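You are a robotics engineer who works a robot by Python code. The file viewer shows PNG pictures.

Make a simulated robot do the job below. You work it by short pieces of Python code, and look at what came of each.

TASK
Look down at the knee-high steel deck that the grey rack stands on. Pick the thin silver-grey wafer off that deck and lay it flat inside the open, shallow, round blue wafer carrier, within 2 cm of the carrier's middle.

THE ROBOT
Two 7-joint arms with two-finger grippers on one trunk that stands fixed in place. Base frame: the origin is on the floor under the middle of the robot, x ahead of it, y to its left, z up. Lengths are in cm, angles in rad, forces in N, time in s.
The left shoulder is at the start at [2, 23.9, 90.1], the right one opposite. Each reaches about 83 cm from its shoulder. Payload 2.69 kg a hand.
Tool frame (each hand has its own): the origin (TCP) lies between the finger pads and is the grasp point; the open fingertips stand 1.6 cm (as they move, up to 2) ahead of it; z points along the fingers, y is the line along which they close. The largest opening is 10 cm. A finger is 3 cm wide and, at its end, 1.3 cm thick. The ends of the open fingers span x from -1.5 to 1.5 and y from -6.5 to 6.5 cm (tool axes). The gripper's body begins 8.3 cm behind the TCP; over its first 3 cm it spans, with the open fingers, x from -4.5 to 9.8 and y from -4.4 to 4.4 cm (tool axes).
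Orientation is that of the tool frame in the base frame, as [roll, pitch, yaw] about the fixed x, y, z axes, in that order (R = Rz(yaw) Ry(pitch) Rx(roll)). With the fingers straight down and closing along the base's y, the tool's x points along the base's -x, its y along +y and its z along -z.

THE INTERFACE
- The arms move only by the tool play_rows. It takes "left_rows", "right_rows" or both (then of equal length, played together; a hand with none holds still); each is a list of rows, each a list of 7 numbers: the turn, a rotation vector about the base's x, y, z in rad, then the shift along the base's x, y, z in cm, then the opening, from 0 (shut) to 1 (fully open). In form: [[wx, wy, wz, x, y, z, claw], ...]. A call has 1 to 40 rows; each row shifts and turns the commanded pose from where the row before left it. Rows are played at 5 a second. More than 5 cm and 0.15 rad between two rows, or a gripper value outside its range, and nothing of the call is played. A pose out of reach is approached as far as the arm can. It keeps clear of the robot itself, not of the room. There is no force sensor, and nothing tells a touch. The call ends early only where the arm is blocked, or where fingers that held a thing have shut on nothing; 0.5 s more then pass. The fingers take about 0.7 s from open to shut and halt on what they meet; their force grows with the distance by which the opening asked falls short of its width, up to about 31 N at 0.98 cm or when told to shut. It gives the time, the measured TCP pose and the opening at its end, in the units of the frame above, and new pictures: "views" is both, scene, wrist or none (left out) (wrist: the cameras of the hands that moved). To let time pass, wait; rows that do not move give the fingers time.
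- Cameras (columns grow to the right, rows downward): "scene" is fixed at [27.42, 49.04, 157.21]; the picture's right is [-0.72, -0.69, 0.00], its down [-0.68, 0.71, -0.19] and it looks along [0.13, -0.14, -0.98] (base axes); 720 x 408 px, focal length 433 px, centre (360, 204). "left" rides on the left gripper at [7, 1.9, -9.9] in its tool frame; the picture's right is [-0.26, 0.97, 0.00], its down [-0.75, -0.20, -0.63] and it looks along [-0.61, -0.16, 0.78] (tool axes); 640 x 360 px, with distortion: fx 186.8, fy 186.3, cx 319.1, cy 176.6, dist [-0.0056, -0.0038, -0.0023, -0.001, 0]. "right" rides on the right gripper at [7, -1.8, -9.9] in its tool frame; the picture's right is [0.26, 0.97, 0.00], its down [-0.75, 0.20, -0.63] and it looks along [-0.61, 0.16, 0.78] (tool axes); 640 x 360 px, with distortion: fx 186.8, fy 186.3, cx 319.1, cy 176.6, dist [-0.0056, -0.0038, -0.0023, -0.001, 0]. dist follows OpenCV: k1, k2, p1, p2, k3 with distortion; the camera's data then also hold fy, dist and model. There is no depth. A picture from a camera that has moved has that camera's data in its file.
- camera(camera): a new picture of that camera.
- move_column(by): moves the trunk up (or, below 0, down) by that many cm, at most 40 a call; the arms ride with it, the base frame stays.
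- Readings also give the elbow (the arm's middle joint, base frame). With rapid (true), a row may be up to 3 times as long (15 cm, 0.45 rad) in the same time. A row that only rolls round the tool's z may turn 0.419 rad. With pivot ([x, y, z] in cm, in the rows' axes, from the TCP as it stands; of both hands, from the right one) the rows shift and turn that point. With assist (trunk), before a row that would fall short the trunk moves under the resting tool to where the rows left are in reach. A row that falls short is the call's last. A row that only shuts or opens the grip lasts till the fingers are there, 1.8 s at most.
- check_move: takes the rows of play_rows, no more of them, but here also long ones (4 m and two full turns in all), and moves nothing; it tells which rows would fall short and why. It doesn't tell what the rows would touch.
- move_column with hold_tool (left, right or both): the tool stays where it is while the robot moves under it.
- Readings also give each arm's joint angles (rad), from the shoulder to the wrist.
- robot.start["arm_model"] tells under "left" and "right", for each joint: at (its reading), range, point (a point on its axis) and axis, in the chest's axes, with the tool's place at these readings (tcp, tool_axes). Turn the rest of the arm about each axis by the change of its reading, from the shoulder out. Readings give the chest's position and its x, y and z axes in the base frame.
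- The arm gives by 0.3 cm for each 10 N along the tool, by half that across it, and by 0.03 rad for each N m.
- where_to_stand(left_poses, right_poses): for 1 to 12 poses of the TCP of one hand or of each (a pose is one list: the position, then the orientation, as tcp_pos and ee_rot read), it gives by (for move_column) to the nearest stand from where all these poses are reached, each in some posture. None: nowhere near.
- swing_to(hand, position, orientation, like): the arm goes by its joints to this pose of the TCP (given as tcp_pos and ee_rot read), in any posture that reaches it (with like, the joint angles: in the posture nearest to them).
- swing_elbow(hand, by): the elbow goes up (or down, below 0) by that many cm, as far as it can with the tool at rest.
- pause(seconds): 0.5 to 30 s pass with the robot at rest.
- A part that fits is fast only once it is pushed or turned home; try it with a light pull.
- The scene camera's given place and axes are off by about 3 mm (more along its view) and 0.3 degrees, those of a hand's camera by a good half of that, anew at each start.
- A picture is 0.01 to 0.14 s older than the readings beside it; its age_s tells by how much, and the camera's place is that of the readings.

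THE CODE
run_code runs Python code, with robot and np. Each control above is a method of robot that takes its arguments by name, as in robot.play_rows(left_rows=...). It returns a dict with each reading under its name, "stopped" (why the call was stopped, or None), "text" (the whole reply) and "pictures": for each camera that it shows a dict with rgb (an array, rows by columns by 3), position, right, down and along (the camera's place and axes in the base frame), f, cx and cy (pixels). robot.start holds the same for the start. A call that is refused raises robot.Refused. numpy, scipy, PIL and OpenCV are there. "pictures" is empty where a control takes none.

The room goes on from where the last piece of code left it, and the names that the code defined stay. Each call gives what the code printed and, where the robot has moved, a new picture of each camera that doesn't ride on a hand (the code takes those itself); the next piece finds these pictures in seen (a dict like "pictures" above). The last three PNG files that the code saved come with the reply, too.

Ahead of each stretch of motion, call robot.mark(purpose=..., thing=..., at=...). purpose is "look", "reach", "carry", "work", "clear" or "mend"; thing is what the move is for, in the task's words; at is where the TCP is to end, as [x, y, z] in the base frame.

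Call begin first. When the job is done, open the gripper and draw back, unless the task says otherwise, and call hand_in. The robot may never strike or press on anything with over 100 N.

Request:
begin()

```text
The code runs in /workdir/runs/start0.
t: 0.0
left_tcp_pos: [26.26, 33.98, 78.75]
left_ee_rot: [-3.141, -0.004, 3.141]
left_gripper_width: 10.02
left_joint angles: [3.0, -0.148, -0.513, 2.45, 0.34, -0.656, -0.768]
left_elbow: [9.2, 20.72, 121.57]
right_tcp_pos: [43.02, 1.36, 83.52]
right_ee_rot: [-3.14, 0.001, -3.141]
right_gripper_width: 10.01
right_joint angles: [2.087, 0.171, 1.368, 1.525, 2.068, 1.496, -1.857]
right_elbow: [30.49, -26.53, 105.59]
trunk travel left (down, up): [-12.7, 56.3]
chest position: [1.64, 0.06, 89.96]
chest axes: [[0.9999, 0.0003, -0.0172], [-0.0003, 1.0, 0.0], [0.0172, 0.0, 0.9999]]
at 0 s; pictures: scene
```

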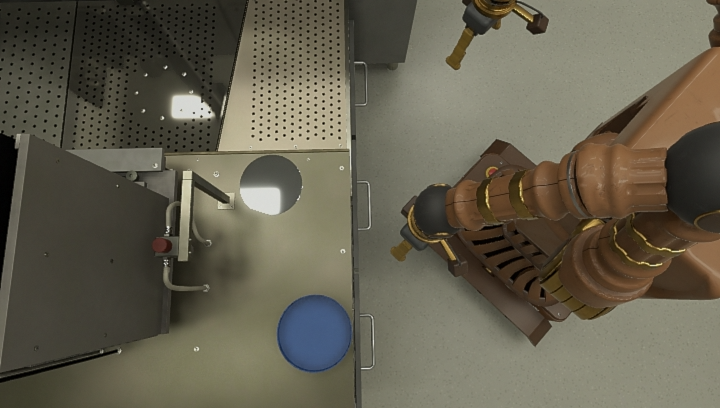

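```python
from PIL import Image
import json
print(robot.start.keys())
print(robot.start['arm_model'])
P={}
for c in ['scene','left','right']:
    r=robot.camera(camera=c)
    p=r['pictures'][c]; P[c]=p
    print(c,{k:v for k,v in p.items() if k!='rgb'})
    im=Image.fromarray(p['rgb']); im.resize((im.width*2,im.height*2),Image.LANCZOS).save(c+'.png')
```

```text
dict_keys(['stopped', 'text', 't', 'left_tcp_pos', 'left_ee_rot', 'left_gripper_width', 'left_joint angles', 'left_elbow', 'right_tcp_pos', 'right_ee_rot', 'right_gripper_width', 'right_joint angles', 'right_elbow', 'trunk travel left (down, up)', 'chest position', 'chest axes', 'pictures', 'arm_model'])
{'left': {'at': [3.00005, -0.14783, -0.51278, 2.45097, 0.34069, -0.65642, -0.76864], 'range': [[-1.15192, 2.96706], [-0.40143, 2.56563], [-2.56563, 2.56563], [0.03491, 2.51327], [-2.86234, 2.86234], [-2.00713, 2.00713], [-3.00197, 3.00197]], 'point': [[0.45, 16.98, 0.05], [0.45, 23.88, 0.05], [1.63, 22.45, 9.54], [6.99, 20.56, 31.58], [13.61, 25.42, 25.93], [22.96, 33.97, 10.15], [23.12, 33.96, 4.65]], 'axis': [[0.0, -1.0, 0.0], [-0.9923, 0.0, 0.124], [-0.1226, 0.1473, -0.9815], [-0.471, 0.8618, 0.1882], [-0.462, -0.4227, 0.7796], [0.695, -0.7187, 0.0222], [-0.0299, 0.002, 0.9996]], 'slides': [False, False, False, False, False, False, False], 'tcp': [23.57, 33.93, -10.34], 'tool_axes': [[-0.9996, -0.0002, -0.0299], [-0.0002, 1.0, -0.002], [0.0299, -0.002, -0.9996]]}, 'right': {'at': [2.08672, 0.17104, 1.36851, 1.52559, 2.06787, 1.49627, -1.85633], 'range': [[-1.15192, 2.96706], [-0.40143, 2.56563], [-2.56563, 2.56563], [0.03491, 2.51327], [-2.86234, 2.86234], [-2.00713, 2.00713], [-3.00197, 3.00197]], 'point': [[0.45, -16.98, 0.05], [0.45, -23.88, 0.05], [8.66, -25.53, 4.89], [28.54, -26.52, 15.93], [33.71, -18.04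, 16.8], [39.46, 1.32, 15.47], [39.64, 1.31, 9.98]], 'axis': [[0.0, -1.0, 0.0], [0.5083, 0.0, -0.8612], [0.8486, -0.1703, 0.5008], [-0.4684, 0.198, 0.861], [0.2838, 0.9566, -0.0655], [-0.9588, 0.2822, -0.0327], [0.0339, -0.0007, -0.9994]], 'slides': [False, False, False, False, False, False, False], 'tcp': [40.15, 1.3, -5.01], 'tool_axes': [[-0.9994, 0.0006, -0.0339], [0.0006, 1.0, -0.0007], [0.0339, -0.0007, -0.9994]]}}
scene {'position': array([ 27.42,  49.04, 157.21]), 'right': array([-0.7199, -0.694 ,  0.    ]), 'down': array([-0.6815,  0.7069, -0.1892]), 'along': array([ 0.1313, -0.1362, -0.9819]), 'f': 433.1, 'cx': 360.0, 'cy': 204.0, 'age_s': 0.059}
left {'position': array([19.4 , 35.73, 88.86]), 'right': array([ 0.2565,  0.9665, -0.0029]), 'down': array([ 0.7542, -0.1983,  0.626 ]), 'along': array([ 0.6045, -0.1628, -0.7798]), 'f': 186.8, 'cx': 319.1, 'cy': 176.6, 'fy': 186.3, 'dist': array([-0.0056, -0.0038, -0.0023, -0.001 ,  0.    ]), 'model': 'radial', 'age_s': 0.029}
right {'position': array([35.91, -0.53, 93.46]), 'right': array([-2.587e-01,  9.659e-01,  1.000e-04]), 'down': array([0.7501, 0.2009, 0.6301]), 'along': array([ 0.6086,  0.1631, -0.7765]), 'f': 186.8, 'cx': 319.1, 'cy': 176.6, 'fy': 186.3, 'dist': array([-0.0056, -0.0038, -0.0023, -0.001 ,  0.    ]), 'model': 'radial', 'age_s': 0.033}
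at 0 s; pictures: scene.png, left.png, right.png
```

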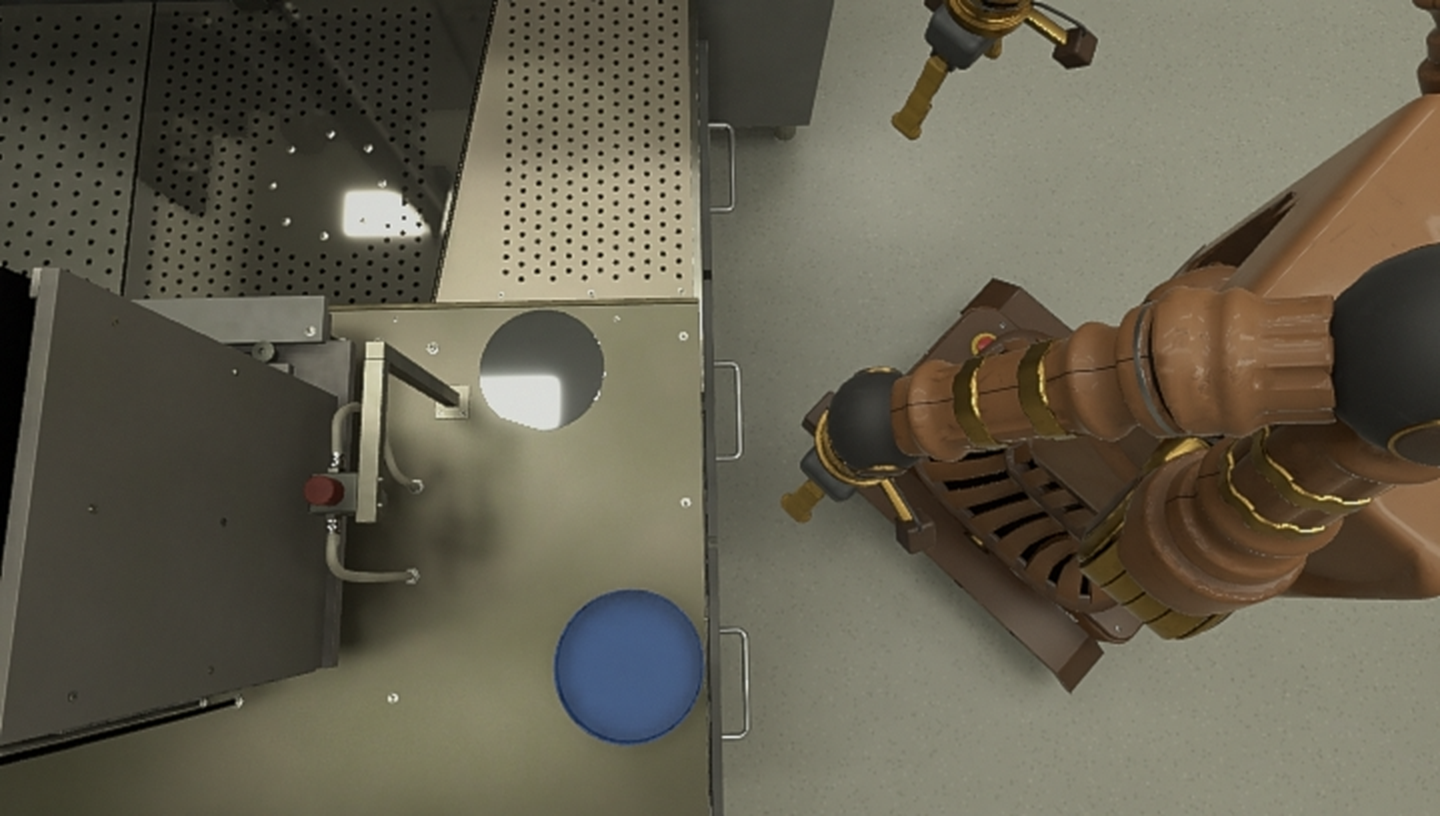

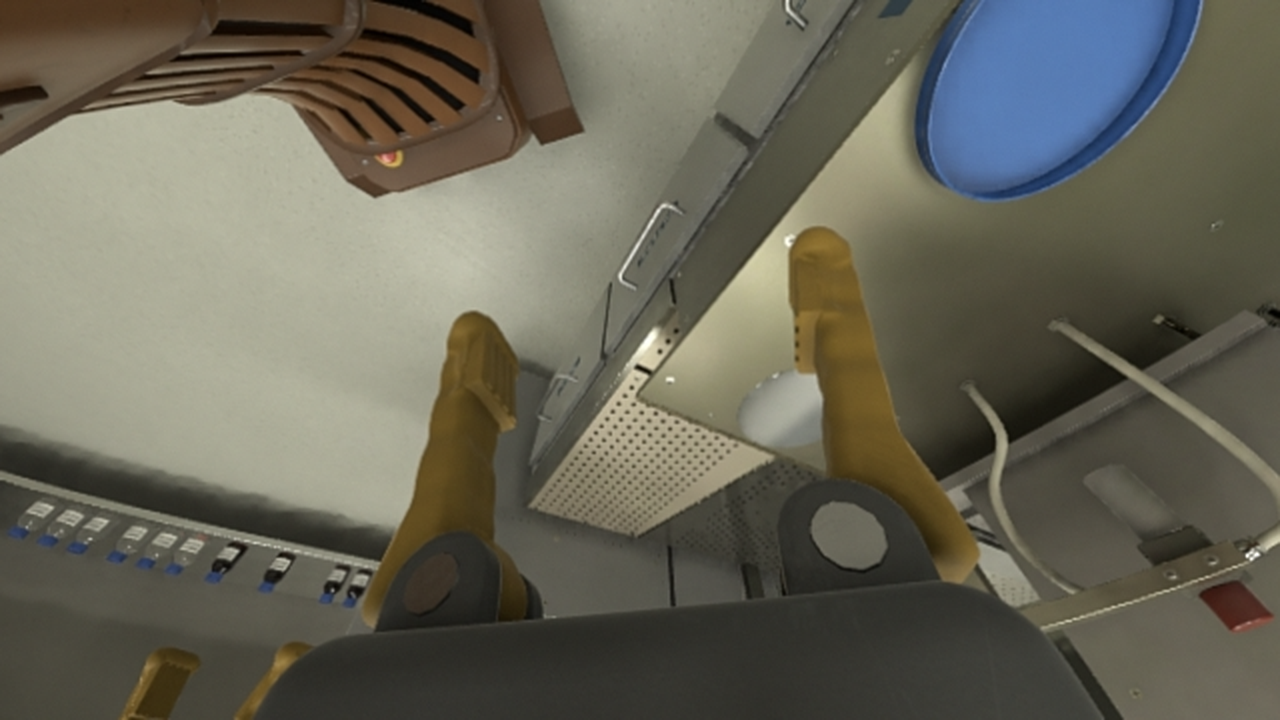

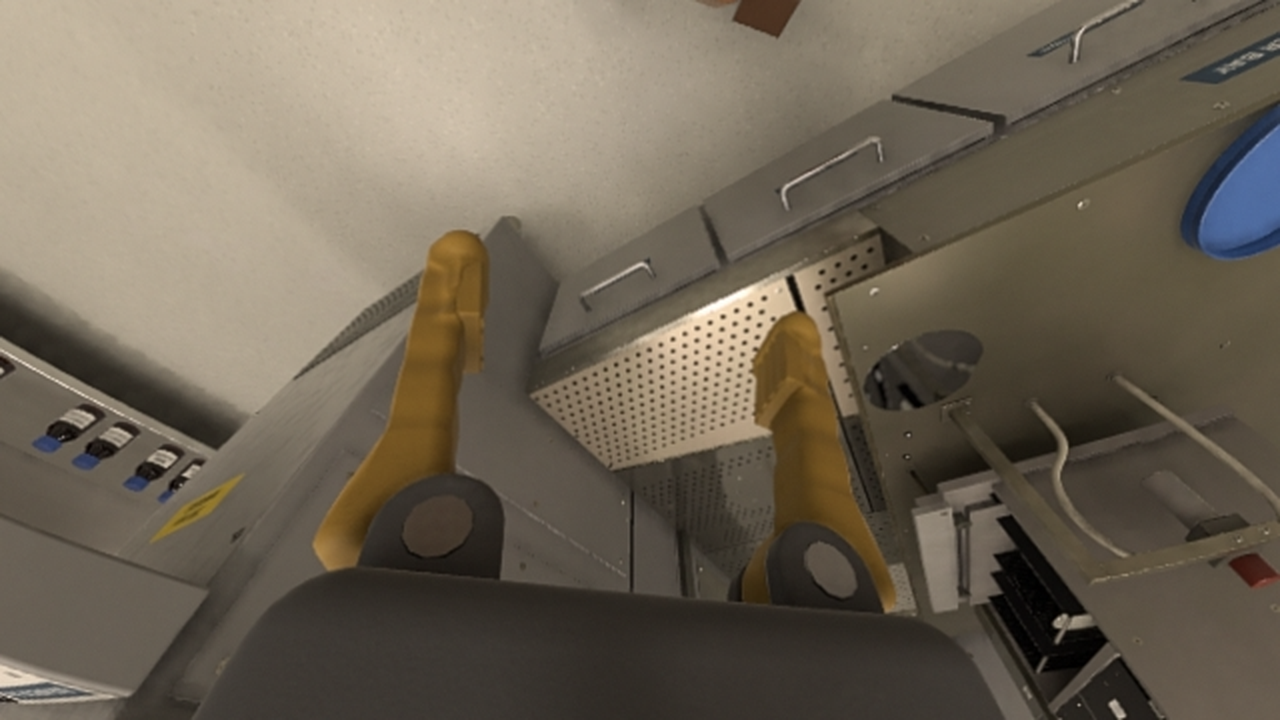

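```python
import cv2
def crop(p,box,s,name):
    im=Image.fromarray(p['rgb']).crop(box); im=im.resize((im.width*s,im.height*s),Image.BICUBIC); im.save(name)
crop(P['scene'],(200,130,400,400),5,'a.png')
crop(P['left'],(300,0,640,260),4,'b.png')
crop(P['right'],(380,20,640,260),5,'c.png')
```

```text
at 0 s; pictures: a.png, b.png, c.png
```

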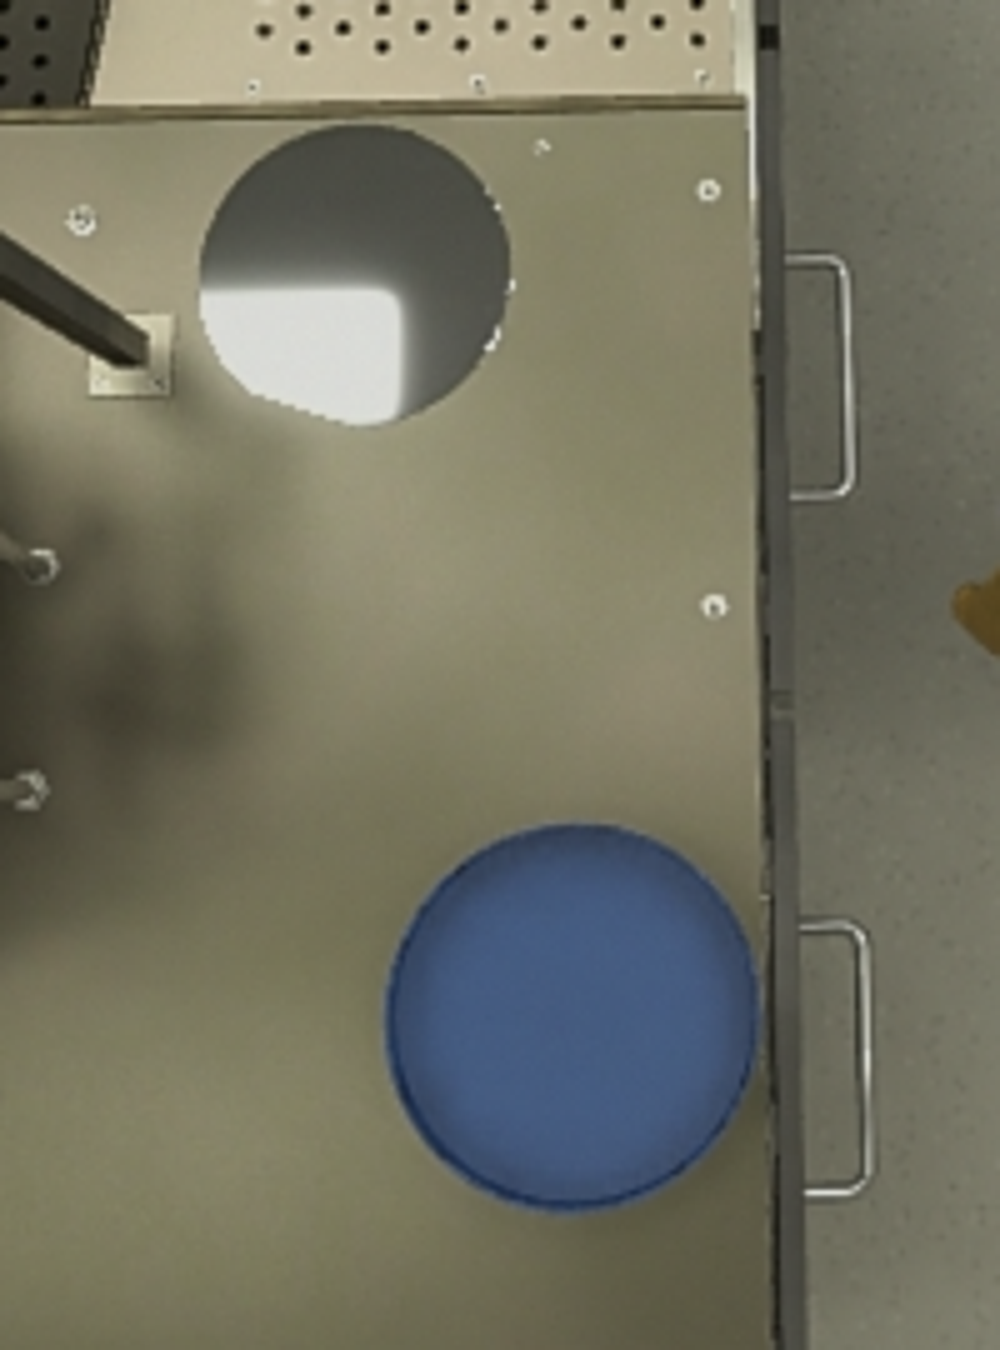

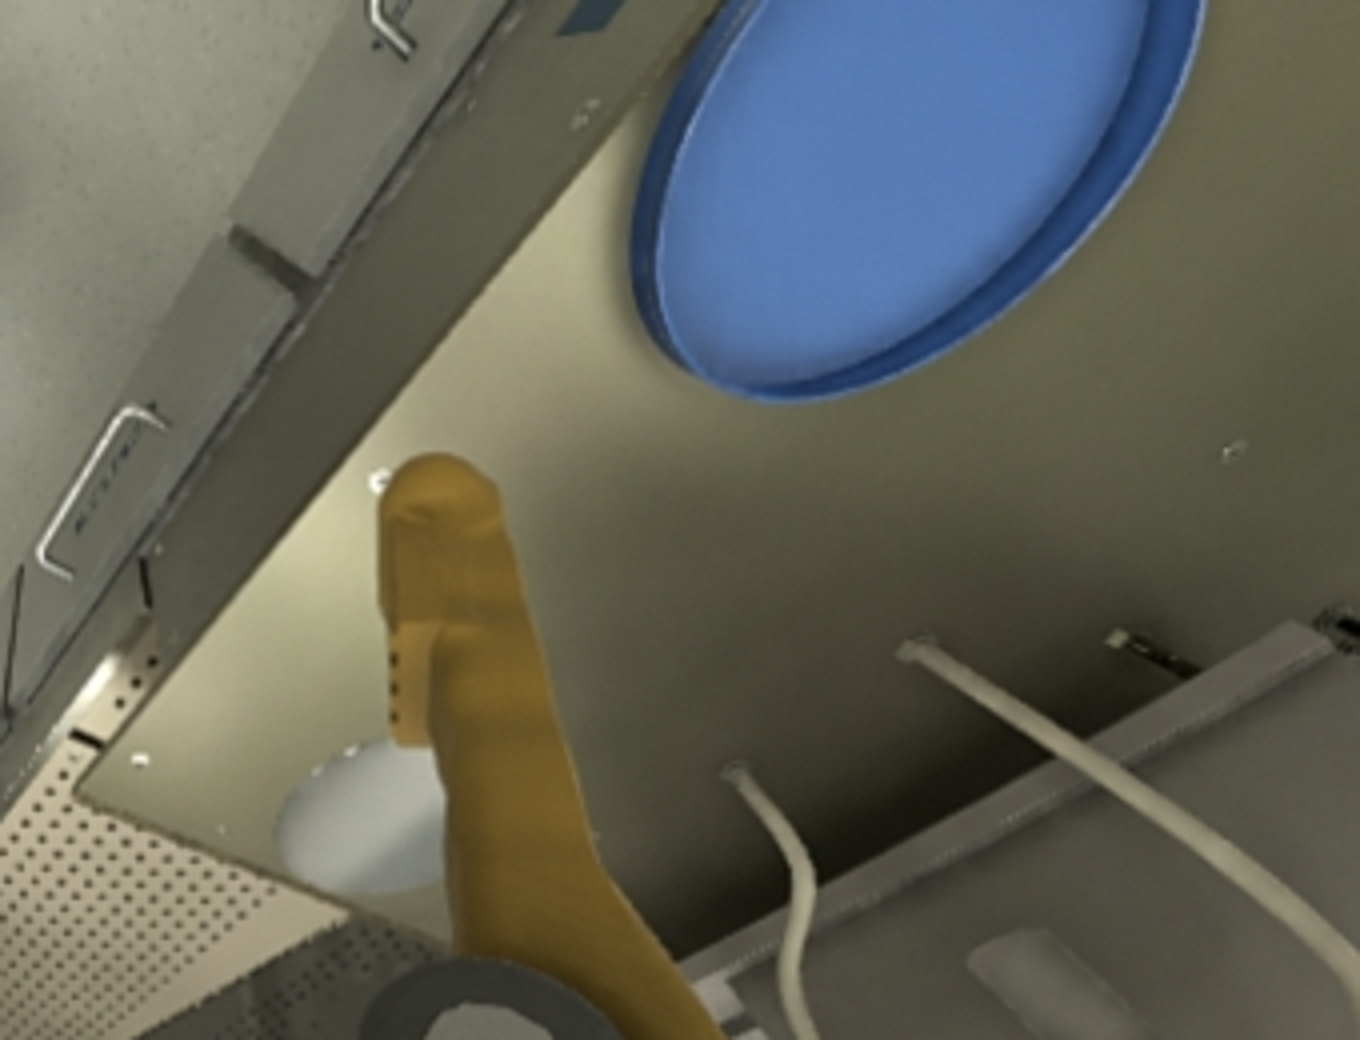

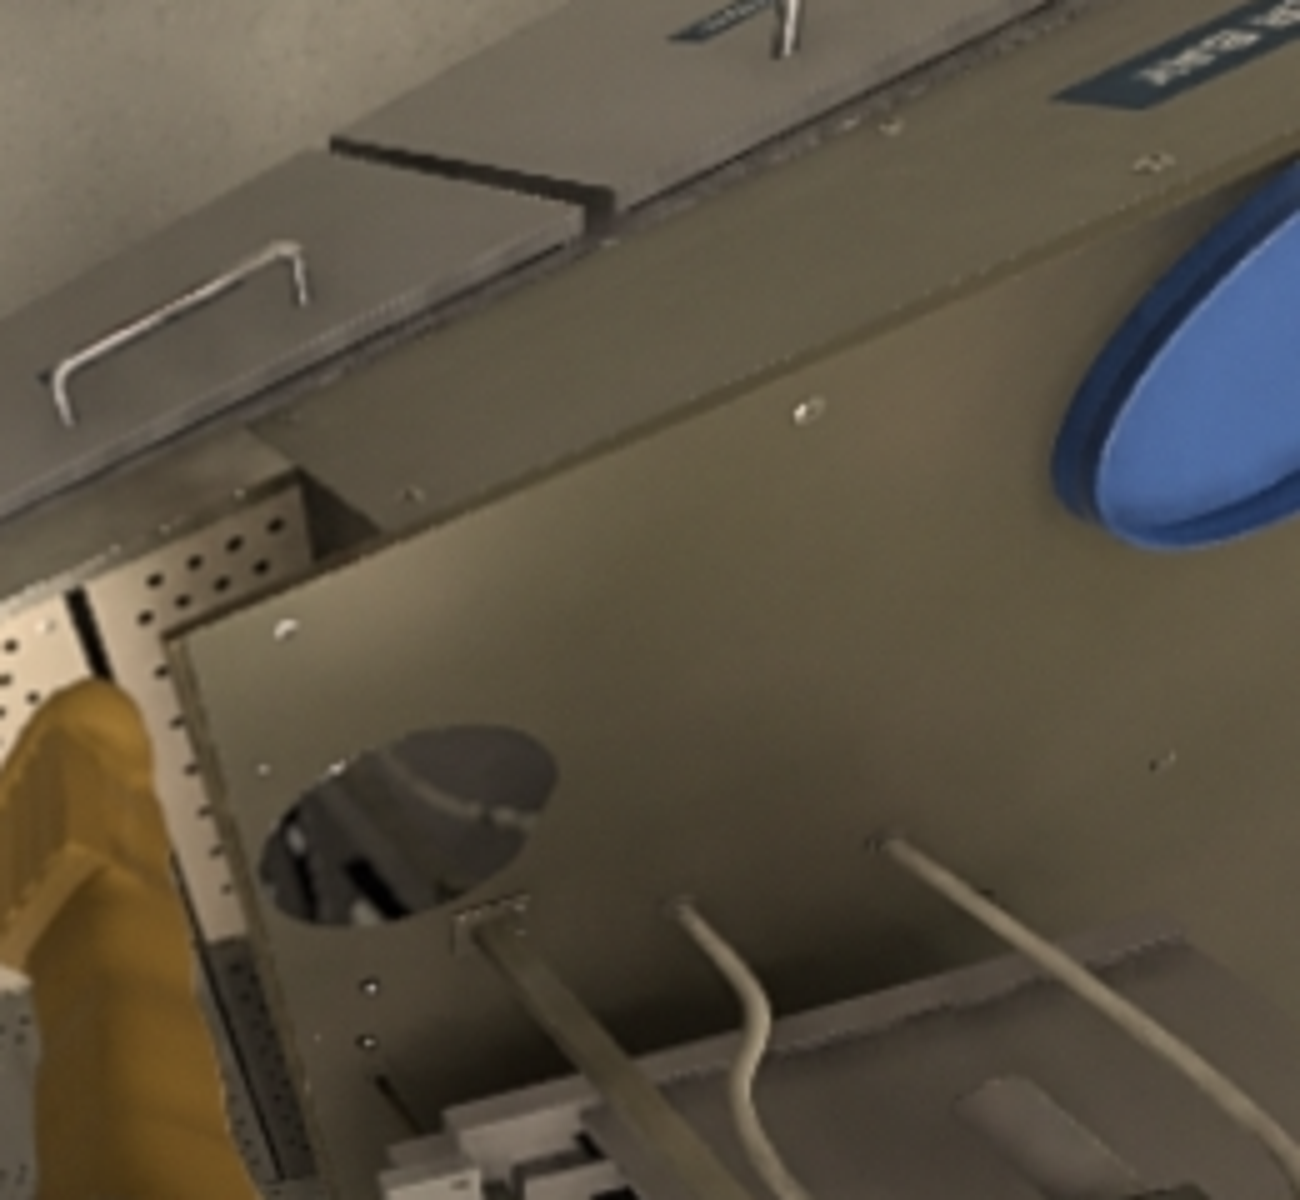

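```python
def ray(p,u,v):
    if 'dist' in p:
        K=np.array([[p['f'],0,p['cx']],[0,p['fy'],p['cy']],[0,0,1]])
        x,y=cv2.undistortPoints(np.array([[[u,v]]],float),K,np.array(p['dist']))[0,0]
    else:
        x=(u-p['cx'])/p['f']; y=(v-p['cy'])/p['f']
    d=np.array(p['along'])+x*np.array(p['right'])+y*np.array(p['down'])
    return np.array(p['position'],float),d/np.linalg.norm(d)
def proj(p,X):
    X=np.atleast_2d(np.array(X,float))-p['position']
    c=np.stack([X@p['right'],X@p['down'],X@p['along']],1)
    if 'dist' in p:
        K=np.array([[p['f'],0,p['cx']],[0,p['fy'],p['cy']],[0,0,1]])
        return cv2.projectPoints(c,np.zeros(3),np.zeros(3),K,np.array(p['dist']))[0][:,0]
    return c[:,:2]/c[:,2:]*p['f']+[p['cx'],p['cy']]
def tri(obs):
    A=np.zeros((3,3));b=np.zeros(3)
    rs=[ray(*o) for o in obs]
    for o,d in rs:
        M=np.eye(3)-np.outer(d,d);A+=M;b+=M@o
    X=np.linalg.solve(A,b)
    return X,[round(float(np.linalg.norm(np.cross(X-o,d))),2) for o,d in rs]
def onz(p,u,v,z):
    o,d=ray(p,u,v);return o+d*(z-o[2])/d[2]
np.set_printoptions(precision=2,suppress=True)
S=lambda x,y:(P['scene'],200+x/5,130+y/5)
L=lambda x,y:(P['left'],300+x/4,y/4)
R_=lambda x,y:(P['right'],380+x/5,20+y/5)
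pts={'screw1':[S(708,190),L(140,760),R_(287,629)],
'screw2':[S(714,606),L(380,481),R_(808,410)],
'small':[S(542,147),L(221,829),R_(264,769)],
'corner':[S(745,98),L(74,795),R_(163,636)],
'hose1':[S(40,566),L(735,770),R_(680,906)],
'hose2':[S(30,790),L(912,648),R_(882,843)],
'screw3':[(P['scene'],196.3,349.2),L(1232,451),R_(1162,762)],
'screw4':[S(81,220),R_(371,987)],
'postfoot':[S(135,352),R_(487,926)],
'posttop':[(P['scene'],187.5,172),(P['right'],546,290)],
'red':[(P['scene'],161,245),(P['left'],621,310),(P['right'],630,288)],
'hA':[S(845,262),L(42,555),R_(60,375)],
'hB':[S(850,492),L(130,410),R_(288,247)],
}
for k,v in pts.items(): print(k,*tri(v))
```

```text
screw1 [50.08 31.56 55.61] [0.32, 0.13, 0.38]
screw2 [35.85 45.76 55.55] [0.26, 0.08, 0.31]
small [57.41 35.57 55.73] [0.33, 0.24, 0.34]
corner [52.27 26.77 55.02] [0.28, 0.3, 0.5]
hose1 [59.9  66.42 55.91] [0.19, 0.15, 0.32]
hose2 [52.79 73.71 55.66] [0.06, 0.08, 0.14]
screw3 [44.28 84.38 55.54] [0.16, 0.18, 0.26]
screw4 [71.07 53.84 55.52] [0.17, 0.17]
postfoot [64.29 56.44 55.68] [0.21, 0.21]
posttop [64.83 56.21 79.3 ] [0.28, 0.28]
red [57.29 67.74 81.81] [0.15, 0.38, 0.46]
hA [46.38 25.41 33.21] [0.22, 0.07, 0.21]
hB [36.82 34.9  32.85] [0.16, 0.18, 0.34]
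at 0 s; pictures: none, as the robot has not moved
```

```python
ZD=55.4
from scipy.optimize import least_squares
def circ(X):
    X=np.array(X)[:,:2]
    f=least_squares(lambda q:np.linalg.norm(X-q[:2],axis=1)-q[2],[*X.mean(0),8]);return f.x,np.abs(f.fun).max()
w=[onz(*S(*q),ZD+.1) for q in [(360,124),(511,270),(200,275),(365,426),(470,378),(250,163),(465,165),(222,358)]]
print('wafer',circ(w))
print('flat',onz(*S(250,393),ZD),onz(*S(352,426),ZD))
w=[onz(*R_(*q),ZD+.1) for q in [(556,770),(480,726),(340,768),(260,875),(330,926),(420,912),(540,825)]]
print('waferR',circ(w))
for z in [56.5,57,57.5,58]:
    c=[onz(*S(*q),z) for q in [(575,823),(385,1020),(760,1015),(570,1215),(440,882),(705,1155)]]
    cl=[onz(*L(*q),z) for q in [(658,250),(690,120),(750,10),(700,372),(790,402),(950,350),(1120,200),(1200,30)]]
    cr=[onz(*R_(*q),z) for q in [(1098,490),(1170,548),(1290,520),(1150,370),(1290,215)]]
    print(z,circ(c),circ(cl),circ(cr))
print('front S',[onz(*S(*q),ZD) for q in [(745,100),(754,400),(760,700),(770,1300)]])
print('front L',[onz(*L(*q),ZD) for q in [(76,790),(300,520),(500,275),(620,130)]])
print('front R',[onz(*R_(*q),ZD) for q in [(165,640),(500,505),(900,320),(1200,185)]])
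print('side S',[onz(*S(*q),ZD) for q in [(745,97),(400,102),(0,108),(745,108),(400,115),(0,123)]])
```

```text
wafer (array([59.76, 46.4 ,  7.54]), np.float64(0.14840544324576044))
flat [59.18 53.96 55.4 ] [54.51 51.69 55.4 ]
waferR (array([59.23, 46.23,  7.42]), np.float64(0.0798659065089602))
56.5 (array([27.78, 63.35,  8.43]), np.float64(0.03963386330642216)) (array([27.75, 64.27,  8.76]), np.float64(0.12683462639989784)) (array([26.83, 64.88,  8.79]), np.float64(0.07262754372536584))
57 (array([27.78, 63.27,  8.39]), np.float64(0.039437091058992735)) (array([27.62, 63.83,  8.63]), np.float64(0.1248748823261181)) (array([26.95, 64.  ,  8.67]), np.float64(0.07164502817949447))
57.5 (array([27.78, 63.2 ,  8.35]), np.float64(0.039240318885285674)) (array([27.49, 63.39,  8.49]), np.float64(0.12291513860008862)) (array([27.07, 63.11,  8.55]), np.float64(0.0706625126561935))
58 (array([27.78, 63.13,  8.3 ]), np.float64(0.03904354661544929)) (array([27.36, 62.95,  8.36]), np.float64(0.12095539439943792)) (array([27.2 , 62.23,  8.43]), np.float64(0.06967999732628449))
front S [array([52.34, 27.08, 55.4 ]), array([41.6 , 37.49, 55.4 ]), array([31.52, 47.46, 55.4 ]), array([12.92, 65.99, 55.4 ])]
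front L [array([51.89, 26.98, 55.4 ]), array([37.  , 42.02, 55.4 ]), array([28.57, 50.43, 55.4 ]), array([24.84, 54.25, 55.4 ])]
front R [array([51.75, 26.46, 55.4 ]), array([42.21, 36.65, 55.4 ]), array([31.93, 46.17, 55.4 ]), array([24.96, 53.03, 55.4 ])]
side S [array([52.45, 26.97, 55.4 ]), array([64.45, 38.9 , 55.4 ]), array([78.35, 52.72, 55.4 ]), array([52.05, 27.37, 55.4 ]), array([63.97, 39.36, 55.4 ]), array([77.78, 53.23, 55.4 ])]
at 0 s; pictures: none, as the robot has not moved
```

```python
from scipy.spatial.transform import Rotation as Rot
n=np.array([1,1,0])/2**.5; e=np.array([-1,1,0])/2**.5; up=np.array([0,0,1.])
def W(a,b,z): return a*n+b*e+z*up
def NE(p): p=np.array(p); return np.array([p@n,p@e,p@up])
def Rtool(pitch,yaw=45):
    # pitch: degrees below horizontal; tool y is up at pitch 0
    p=np.radians(pitch);h=np.array([np.cos(np.radians(yaw)),np.sin(np.radians(yaw)),0])
    z=h*np.cos(p)-up*np.sin(p); y=h*np.sin(p)+up*np.cos(p)
    return np.stack([np.cross(y,z),y,z],1)
def Rof(r): return Rot.from_euler('xyz',r['left_ee_rot']).as_matrix()
def longrows(p0,R0,wps):
    rows=[]
    for p,R,g in wps:
        rows.append([*Rot.from_matrix(R@R0.T).as_rotvec(),*(p-p0),g]);p0,R0=p,R
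    return [[float(x) for x in r] for r in rows]
p0=np.array(robot.start['left_tcp_pos']);R0=Rof(robot.start)
for pit in [90,75,60,45]:
    wps=[(W(73.8,-8.9,62),Rtool(pit),0),(W(73.8,-8.9,57.3),Rtool(pit),0),(W(58.5,-3,57.3),Rtool(pit),0),(W(56,-3,61),Rtool(pit),0),(W(48,-3,55.5),Rtool(0),.3),(W(53,-3,55.5),Rtool(0),.3),(W(53,-3,62),Rtool(0),.3),(W(57.5,25,62),Rtool(10),.3),(W(57.5,25,59),Rtool(12),.3),(W(57.5,25,60),Rtool(55),.3)]
    r=robot.check_move(left_rows=longrows(p0,R0,wps)); print(pit,r['text'])
crop(P['left'],(170,100,500,330),4,'a.png')
crop(P['scene'],(430,0,560,80),8,'b.png')
crop(P['left'],(40,300,180,360),8,'c.png')
```

```text
90 every row is in reach
75 every row is in reach
60 every row is in reach
45 every row is in reach
at 0 s; pictures: scene, a.png, b.png, c.png
```

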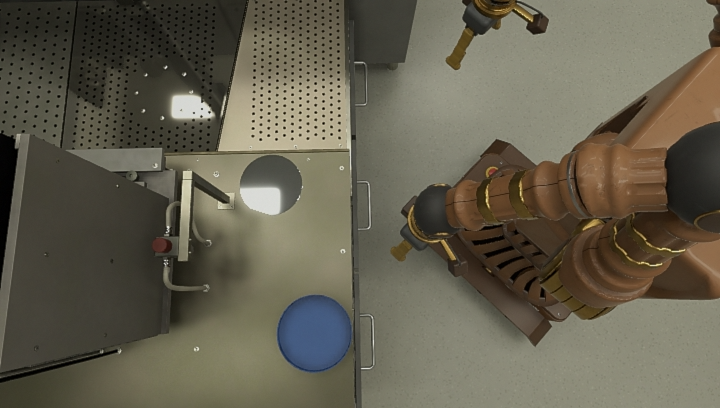

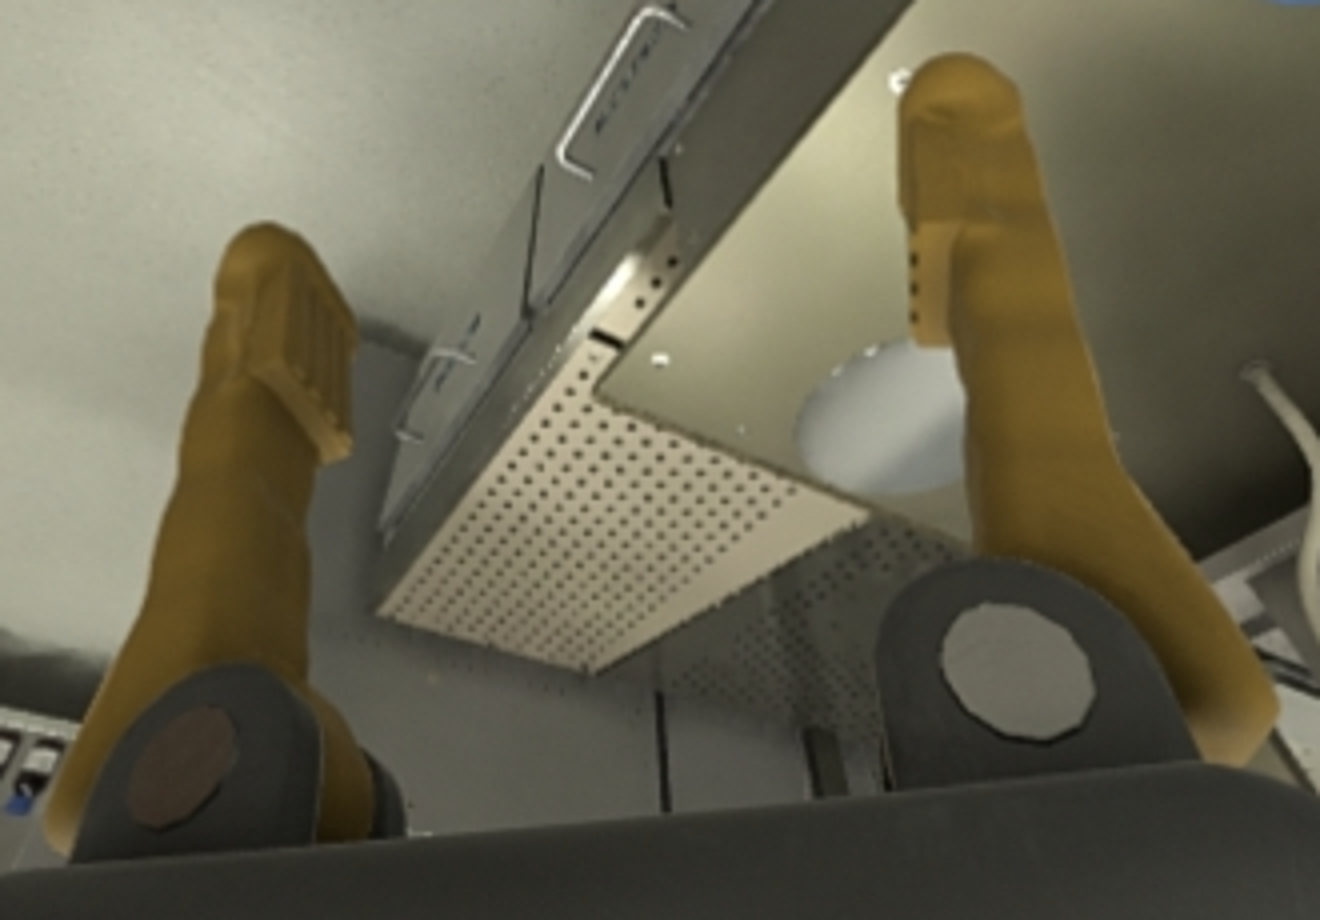

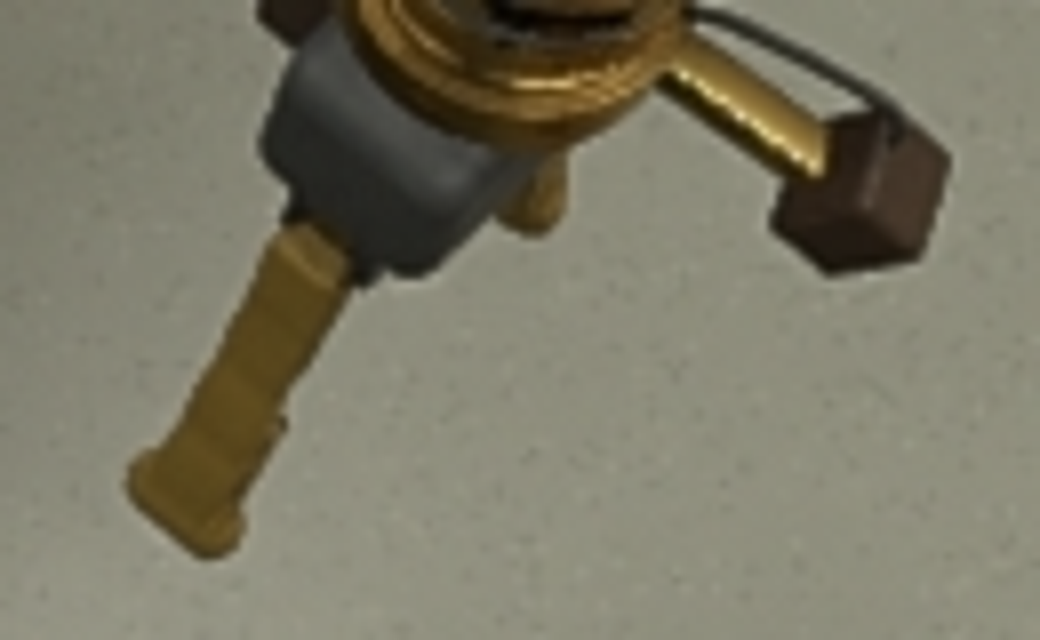

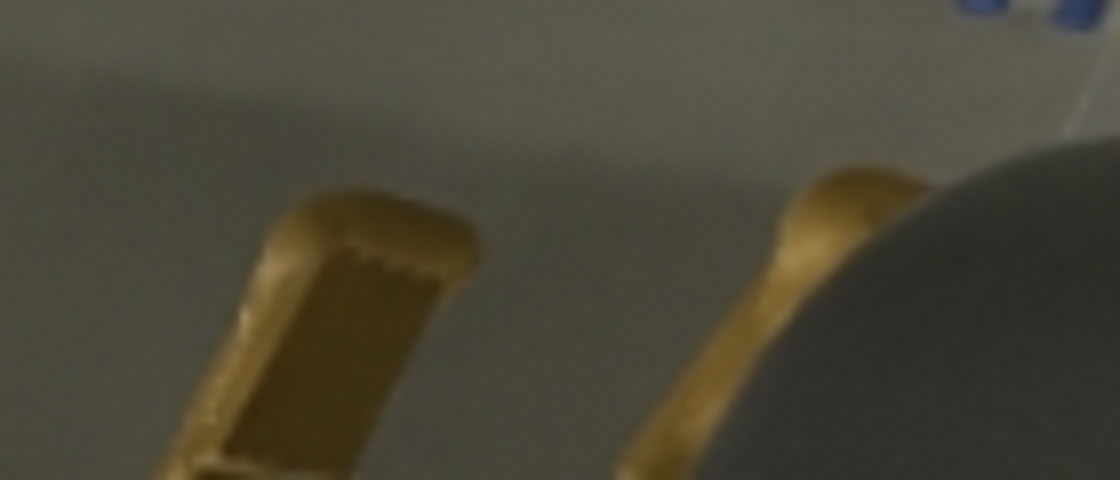

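```python
def rectify(p,O,A,B,ar,br,s,name=None,grid=1):
    a=np.arange(ar[0],ar[1],1/s);b=np.arange(br[1],br[0],-1/s)
    aa,bb=np.meshgrid(a,b)
    X=O+aa.reshape(-1,1)*A+bb.reshape(-1,1)*B
    Xc=X-p['position'];c=np.stack([Xc@p['right'],Xc@p['down'],Xc@p['along']],1)
    x=c[:,0]/c[:,2];y=c[:,1]/c[:,2]
    if 'dist' in p:
        k1,k2,p1,p2,_=p['dist'];r2=x*x+y*y;k=1+k1*r2+k2*r2*r2
        x,y=x*k+2*p1*x*y+p2*(r2+2*x*x),y*k+p1*(r2+2*y*y)+2*p2*x*y
    u=x*p['f']+p['cx']-.5;v=y*p.get('fy',p['f'])+p['cy']-.5
    u[c[:,2]<=0]=-99
    im=cv2.remap(p['rgb'],u.reshape(aa.shape).astype('f4'),v.reshape(aa.shape).astype('f4'),cv2.INTER_CUBIC)
    if grid:
        ov=im.copy()
        for t in np.arange(np.ceil(ar[0]/grid)*grid,ar[1],grid):
            x=int(round((t-ar[0])*s));cv2.line(ov,(x,0),(x,im.shape[0]),(0,255,255),1)
        for t in np.arange(np.ceil(br[0]/grid)*grid,br[1],grid):
            y=int(round((br[1]-t)*s));cv2.line(ov,(0,y),(im.shape[1],y),(0,255,255),1)
        im=cv2.addWeighted(im,.8,ov,.2,0)
        for t in np.arange(np.ceil(ar[0]/grid)*grid,ar[1],grid):
            cv2.putText(im,'%g'%t,(int((t-ar[0])*s)+2,12),0,.4,(255,0,0))
        for t in np.arange(np.ceil(br[0]/grid)*grid,br[1],grid):
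            cv2.putText(im,'%g'%t,(2,int((br[1]-t)*s)-2),0,.4,(255,0,0))
    if name: Image.fromarray(im).save(name)
    return im
_=rectify(P['left'],p0+R0[:,0]*1.1,R0[:,1],R0[:,2],(-8,8),(-10,4),60,'a.png')
print('glass low end',tri([(P['left'],318,268),(P['right'],305.5,234.5)]),)
for obs in [[(P['left'],318,268),(P['right'],305.5,234.5)],[(P['left'],264.5,254),(P['right'],265,198)],[S(703,77),R_(46,627)],[(P['scene'],24,135),(P['right'],560,325)]]:
    X,er=tri(obs);print(NE(X),er)
for k,v in pts.items(): print(k,NE(tri(v)[0]))
_=rectify(P['scene'],up*ZD,-e,n,(-40,30),(40,100),15,'b.png',5)
```

```text
glass low end (array([105.47,  12.1 ,  46.94]), [0.31, 0.31])
[ 83.13 -66.03  46.94] [0.31, 0.31]
[ 56.62 -65.93  47.36] [0.24, 0.24]
[ 58.44 -21.93  46.26] [0.25, 0.25]
[107.83  -6.2   85.39] [5.74, 5.74]
screw1 [ 57.73 -13.1   55.61]
screw2 [57.7   7.   55.55]
small [ 65.75 -15.45  55.73]
corner [ 55.89 -18.03  55.02]
hose1 [89.32  4.61 55.91]
hose2 [89.45 14.79 55.66]
screw3 [90.98 28.35 55.54]
screw4 [ 88.32 -12.18  55.52]
postfoot [85.37 -5.55 55.68]
posttop [85.58 -6.09 79.3 ]
red [88.41  7.38 81.81]
hA [ 50.77 -14.83  33.21]
hB [50.72 -1.36 32.85]
at 0 s; pictures: a.png, b.png
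```

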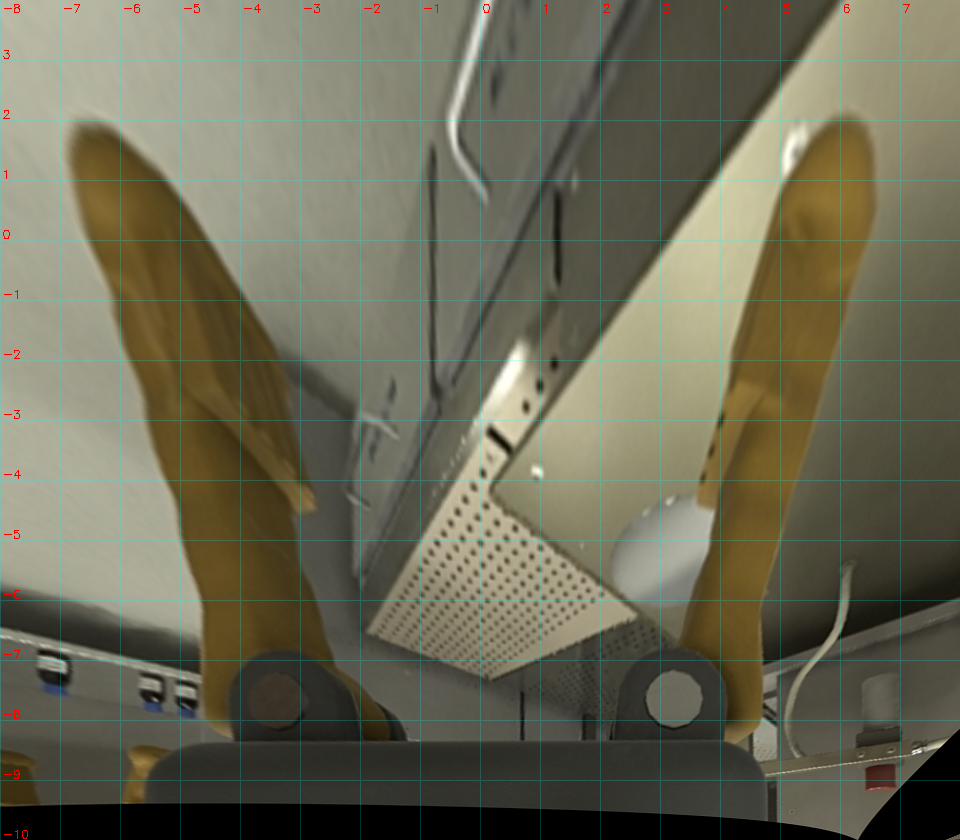

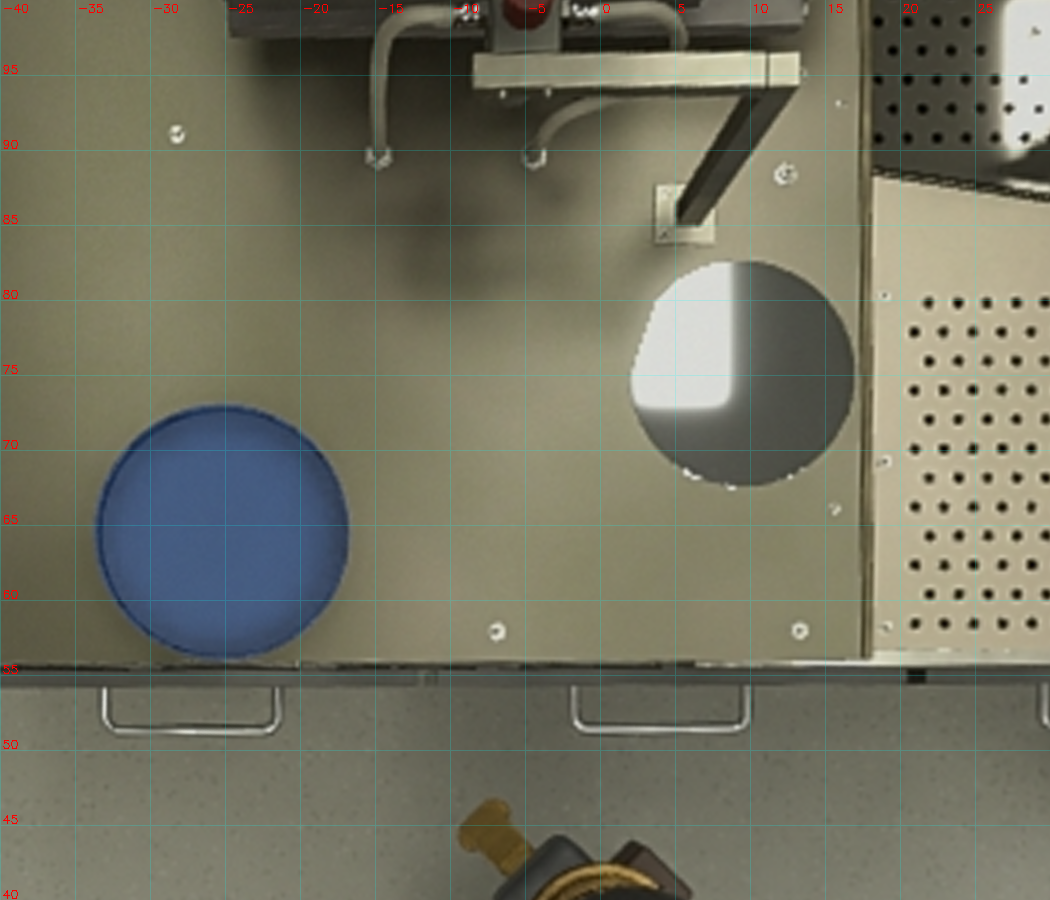

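```python
from scipy.spatial.transform import Slerp
from scipy.interpolate import PchipInterpolator
RT=0.68
def tipc(g,side=-1):
    y=g*5+0.7
    return np.array([0,side*y,-7.7+np.sqrt(81-(y-3.2)**2)])
cmd={'p':p0.copy(),'R':R0.copy(),'g':1.0}
def torows(poses):
    return longrows(cmd['p'],cmd['R'],poses)
def play(poses,views='both',**kw):
    global last
    rows=torows(poses)
    a=np.array(rows);print('rows',len(a),'max step',np.linalg.norm(a[:,3:6],axis=1).max().round(2),np.linalg.norm(a[:,:3],axis=1).max().round(3))
    r=robot.play_rows(left_rows=rows,views=views,**kw)
    cmd.update(p=poses[-1][0].copy(),R=poses[-1][1].copy(),g=poses[-1][2]);last=r
    print('stopped',r['stopped'],'t',r['t'],'tcp NE',NE(r['left_tcp_pos']),'err',NE(np.array(r['left_tcp_pos'])-cmd['p']),'rot err deg',NE(np.degrees(Rot.from_matrix(Rof(r)@cmd['R'].T).as_rotvec())),'w',r['left_gripper_width'])
    print('joints',r['left_joint angles'],'elbow',r['left_elbow'],'chest',r['chest position'])
    return r
def ease(N):
    t=np.arange(1,N+1)/N; return (1-np.cos(np.pi*t))/2
def bez(cp,s):
    cp=[np.array(c,float) for c in cp]
    while len(cp)>1: cp=[a*(1-s)+b*s for a,b in zip(cp,cp[1:])]
    return cp[0]
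def save(p,name,s=2):
    im=Image.fromarray(p['rgb']); im.resize((im.width*s,im.height*s),Image.LANCZOS).save(name)
G=0.3;R1=Rtool(60)
tip=W(74.0,-9.0,ZD+RT+2.5)
p1=tip-R1@tipc(G)
sl=Slerp([0,1],Rot.from_matrix([R0,R1]))
poses=[(bez([p0,p1+W(-6,2,10),p1],s),sl(s).as_matrix(),1+(G-1)*min(1,(i+1)/10)) for i,s in enumerate(ease(20))]
print(robot.check_move(left_rows=torows(poses))['text'])
robot.mark(purpose='reach',thing='wafer',at=[float(x) for x in p1-up*2.5])
r=play(poses);H1=r['pictures']
save(H1['left'],'a.png')
```

```text
every row is in reach
rows 20 max step 3.46 0.073
stopped None t 5.2 tcp NE [75.17 -9.06 60.82] err [-0.11 -0.06  0.06] rot err deg [-0.    0.11  0.05] w 2.97
joints [1.977, 0.101, -0.377, 1.328, 0.091, -0.213, -1.038] elbow [32.43, 28.26, 100.05] chest [1.56, 0.06, 89.9]
at 5 s; pictures: scene, a.png
```

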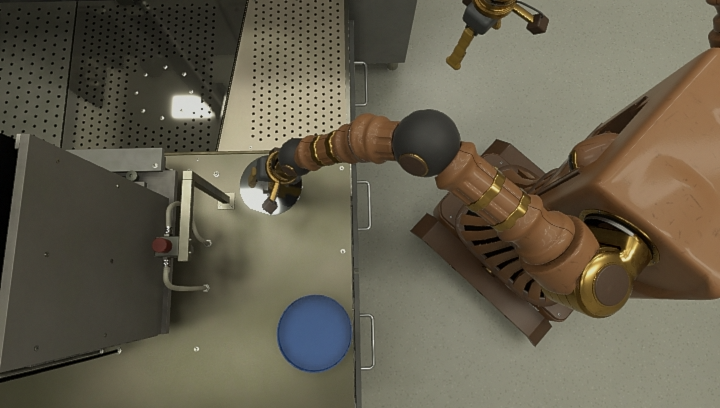

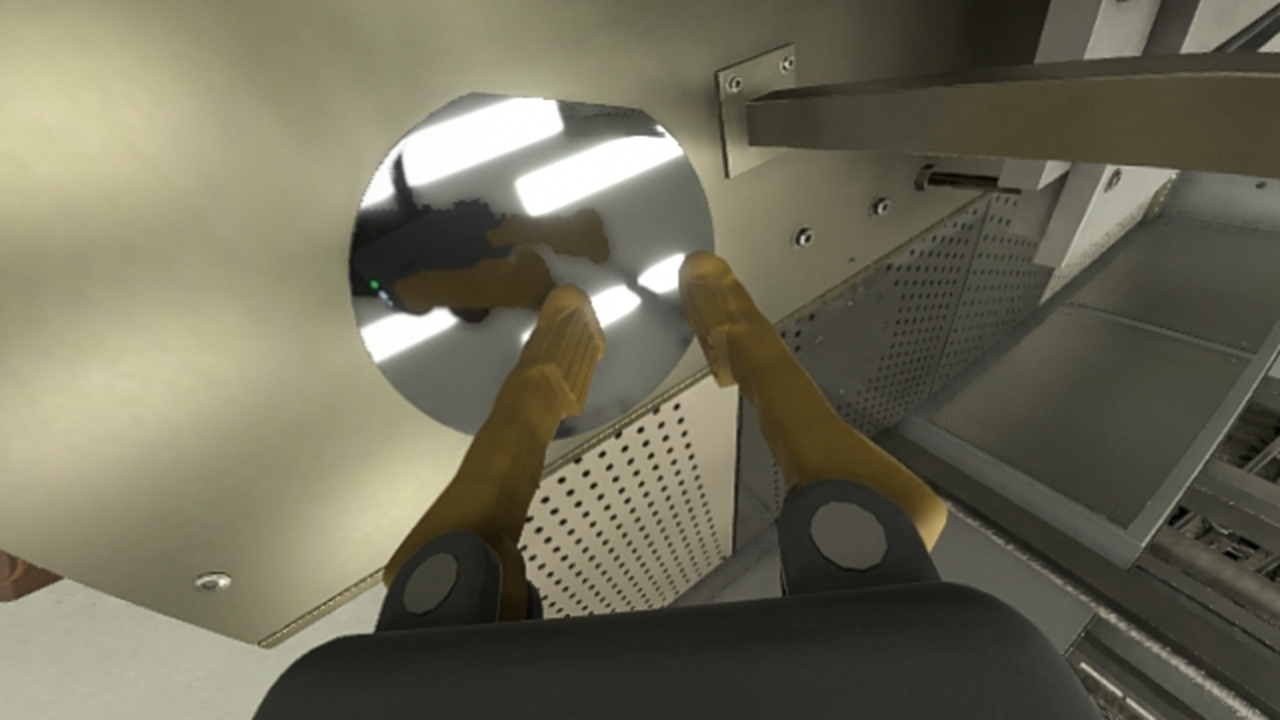

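```python
h=H1['left']
wp=[(349,270),(358,215),(400,145),(465,96),(648,113),(690,163),(713,235),(680,362),(630,408),(570,436),(450,428),(400,393),(365,345)]
for z in [55,55.3,55.5,55.7,56]:
    print(z,circ([NE(onz(h,u/2,v/2,z)) for u,v in wp]))
for k,q in [('screw1',(212,581)),('corner',(262,648)),('screw4',(804,238))]:
    X,er=tri(pts[k]+[(h,q[0]/2,q[1]/2)]);print(k,NE(X),er)
    X,er=tri([pts[k][1],(h,q[0]/2,q[1]/2)]);print(k,NE(X),er)
pp=np.array(last['left_tcp_pos']);RR=Rof(last)
_=rectify(h,pp+RR[:,0]*0.85,RR[:,1],RR[:,2],(-8,8),(-10,4),60,'a.png')
_=rectify(h,up*ZD,-e,n,(-5,22),(52,92),25,'b.png',2)
im=cv2.resize(h['rgb'],None,fx=5,fy=5,interpolation=cv2.INTER_CUBIC)
for side in (-1,1):
  for x in (-.82,.82):
    c=pp+RR@(tipc(G,side)+[x,0,0])
    for cc,col in [(c,(255,0,0)),(c*[1,1,-1]+up*2*55.5,(0,255,0))]:
        d=cc-h['position'];d/=np.linalg.norm(d);a=np.cross(d,up);a/=np.linalg.norm(a);b=np.cross(d,a)
        q=proj(h,[cc+RT*(a*np.cos(t)+b*np.sin(t)) for t in np.linspace(0,6.29,40)])
        cv2.polylines(im,[(q*5).astype(np.int32)],False,col,1)
Image.fromarray(im[200:1150,850:2000]).save('c.png')
```

```text
55 (array([74.82, -9.88,  8.1 ]), np.float64(0.1013896698547434))
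55.3 (array([74.77, -9.73,  7.94]), np.float64(0.09941582802782012))
55.5 (array([74.73, -9.63,  7.84]), np.float64(0.09809993379418636))
55.7 (array([74.69, -9.53,  7.73]), np.float64(0.09678403911636302))
56 (array([74.64, -9.38,  7.58]), np.float64(0.0948101975143123))
screw1 [ 57.59 -13.05  55.88] [0.43, 0.01, 0.36, 0.18]
screw1 [ 57.51 -13.01  56.03] [0.05, 0.05]
corner [ 55.59 -17.86  55.62] [0.56, 0.17, 0.57, 0.39]
corner [ 55.57 -17.56  56.08] [0.07, 0.07]
screw4 [ 88.14 -12.28  55.87] [0.16, 0.34, 0.3]
screw4 [ 87.75 -12.25  56.08] [0.28, 0.28]
at 5 s; pictures: a.png, b.png, c.png
```

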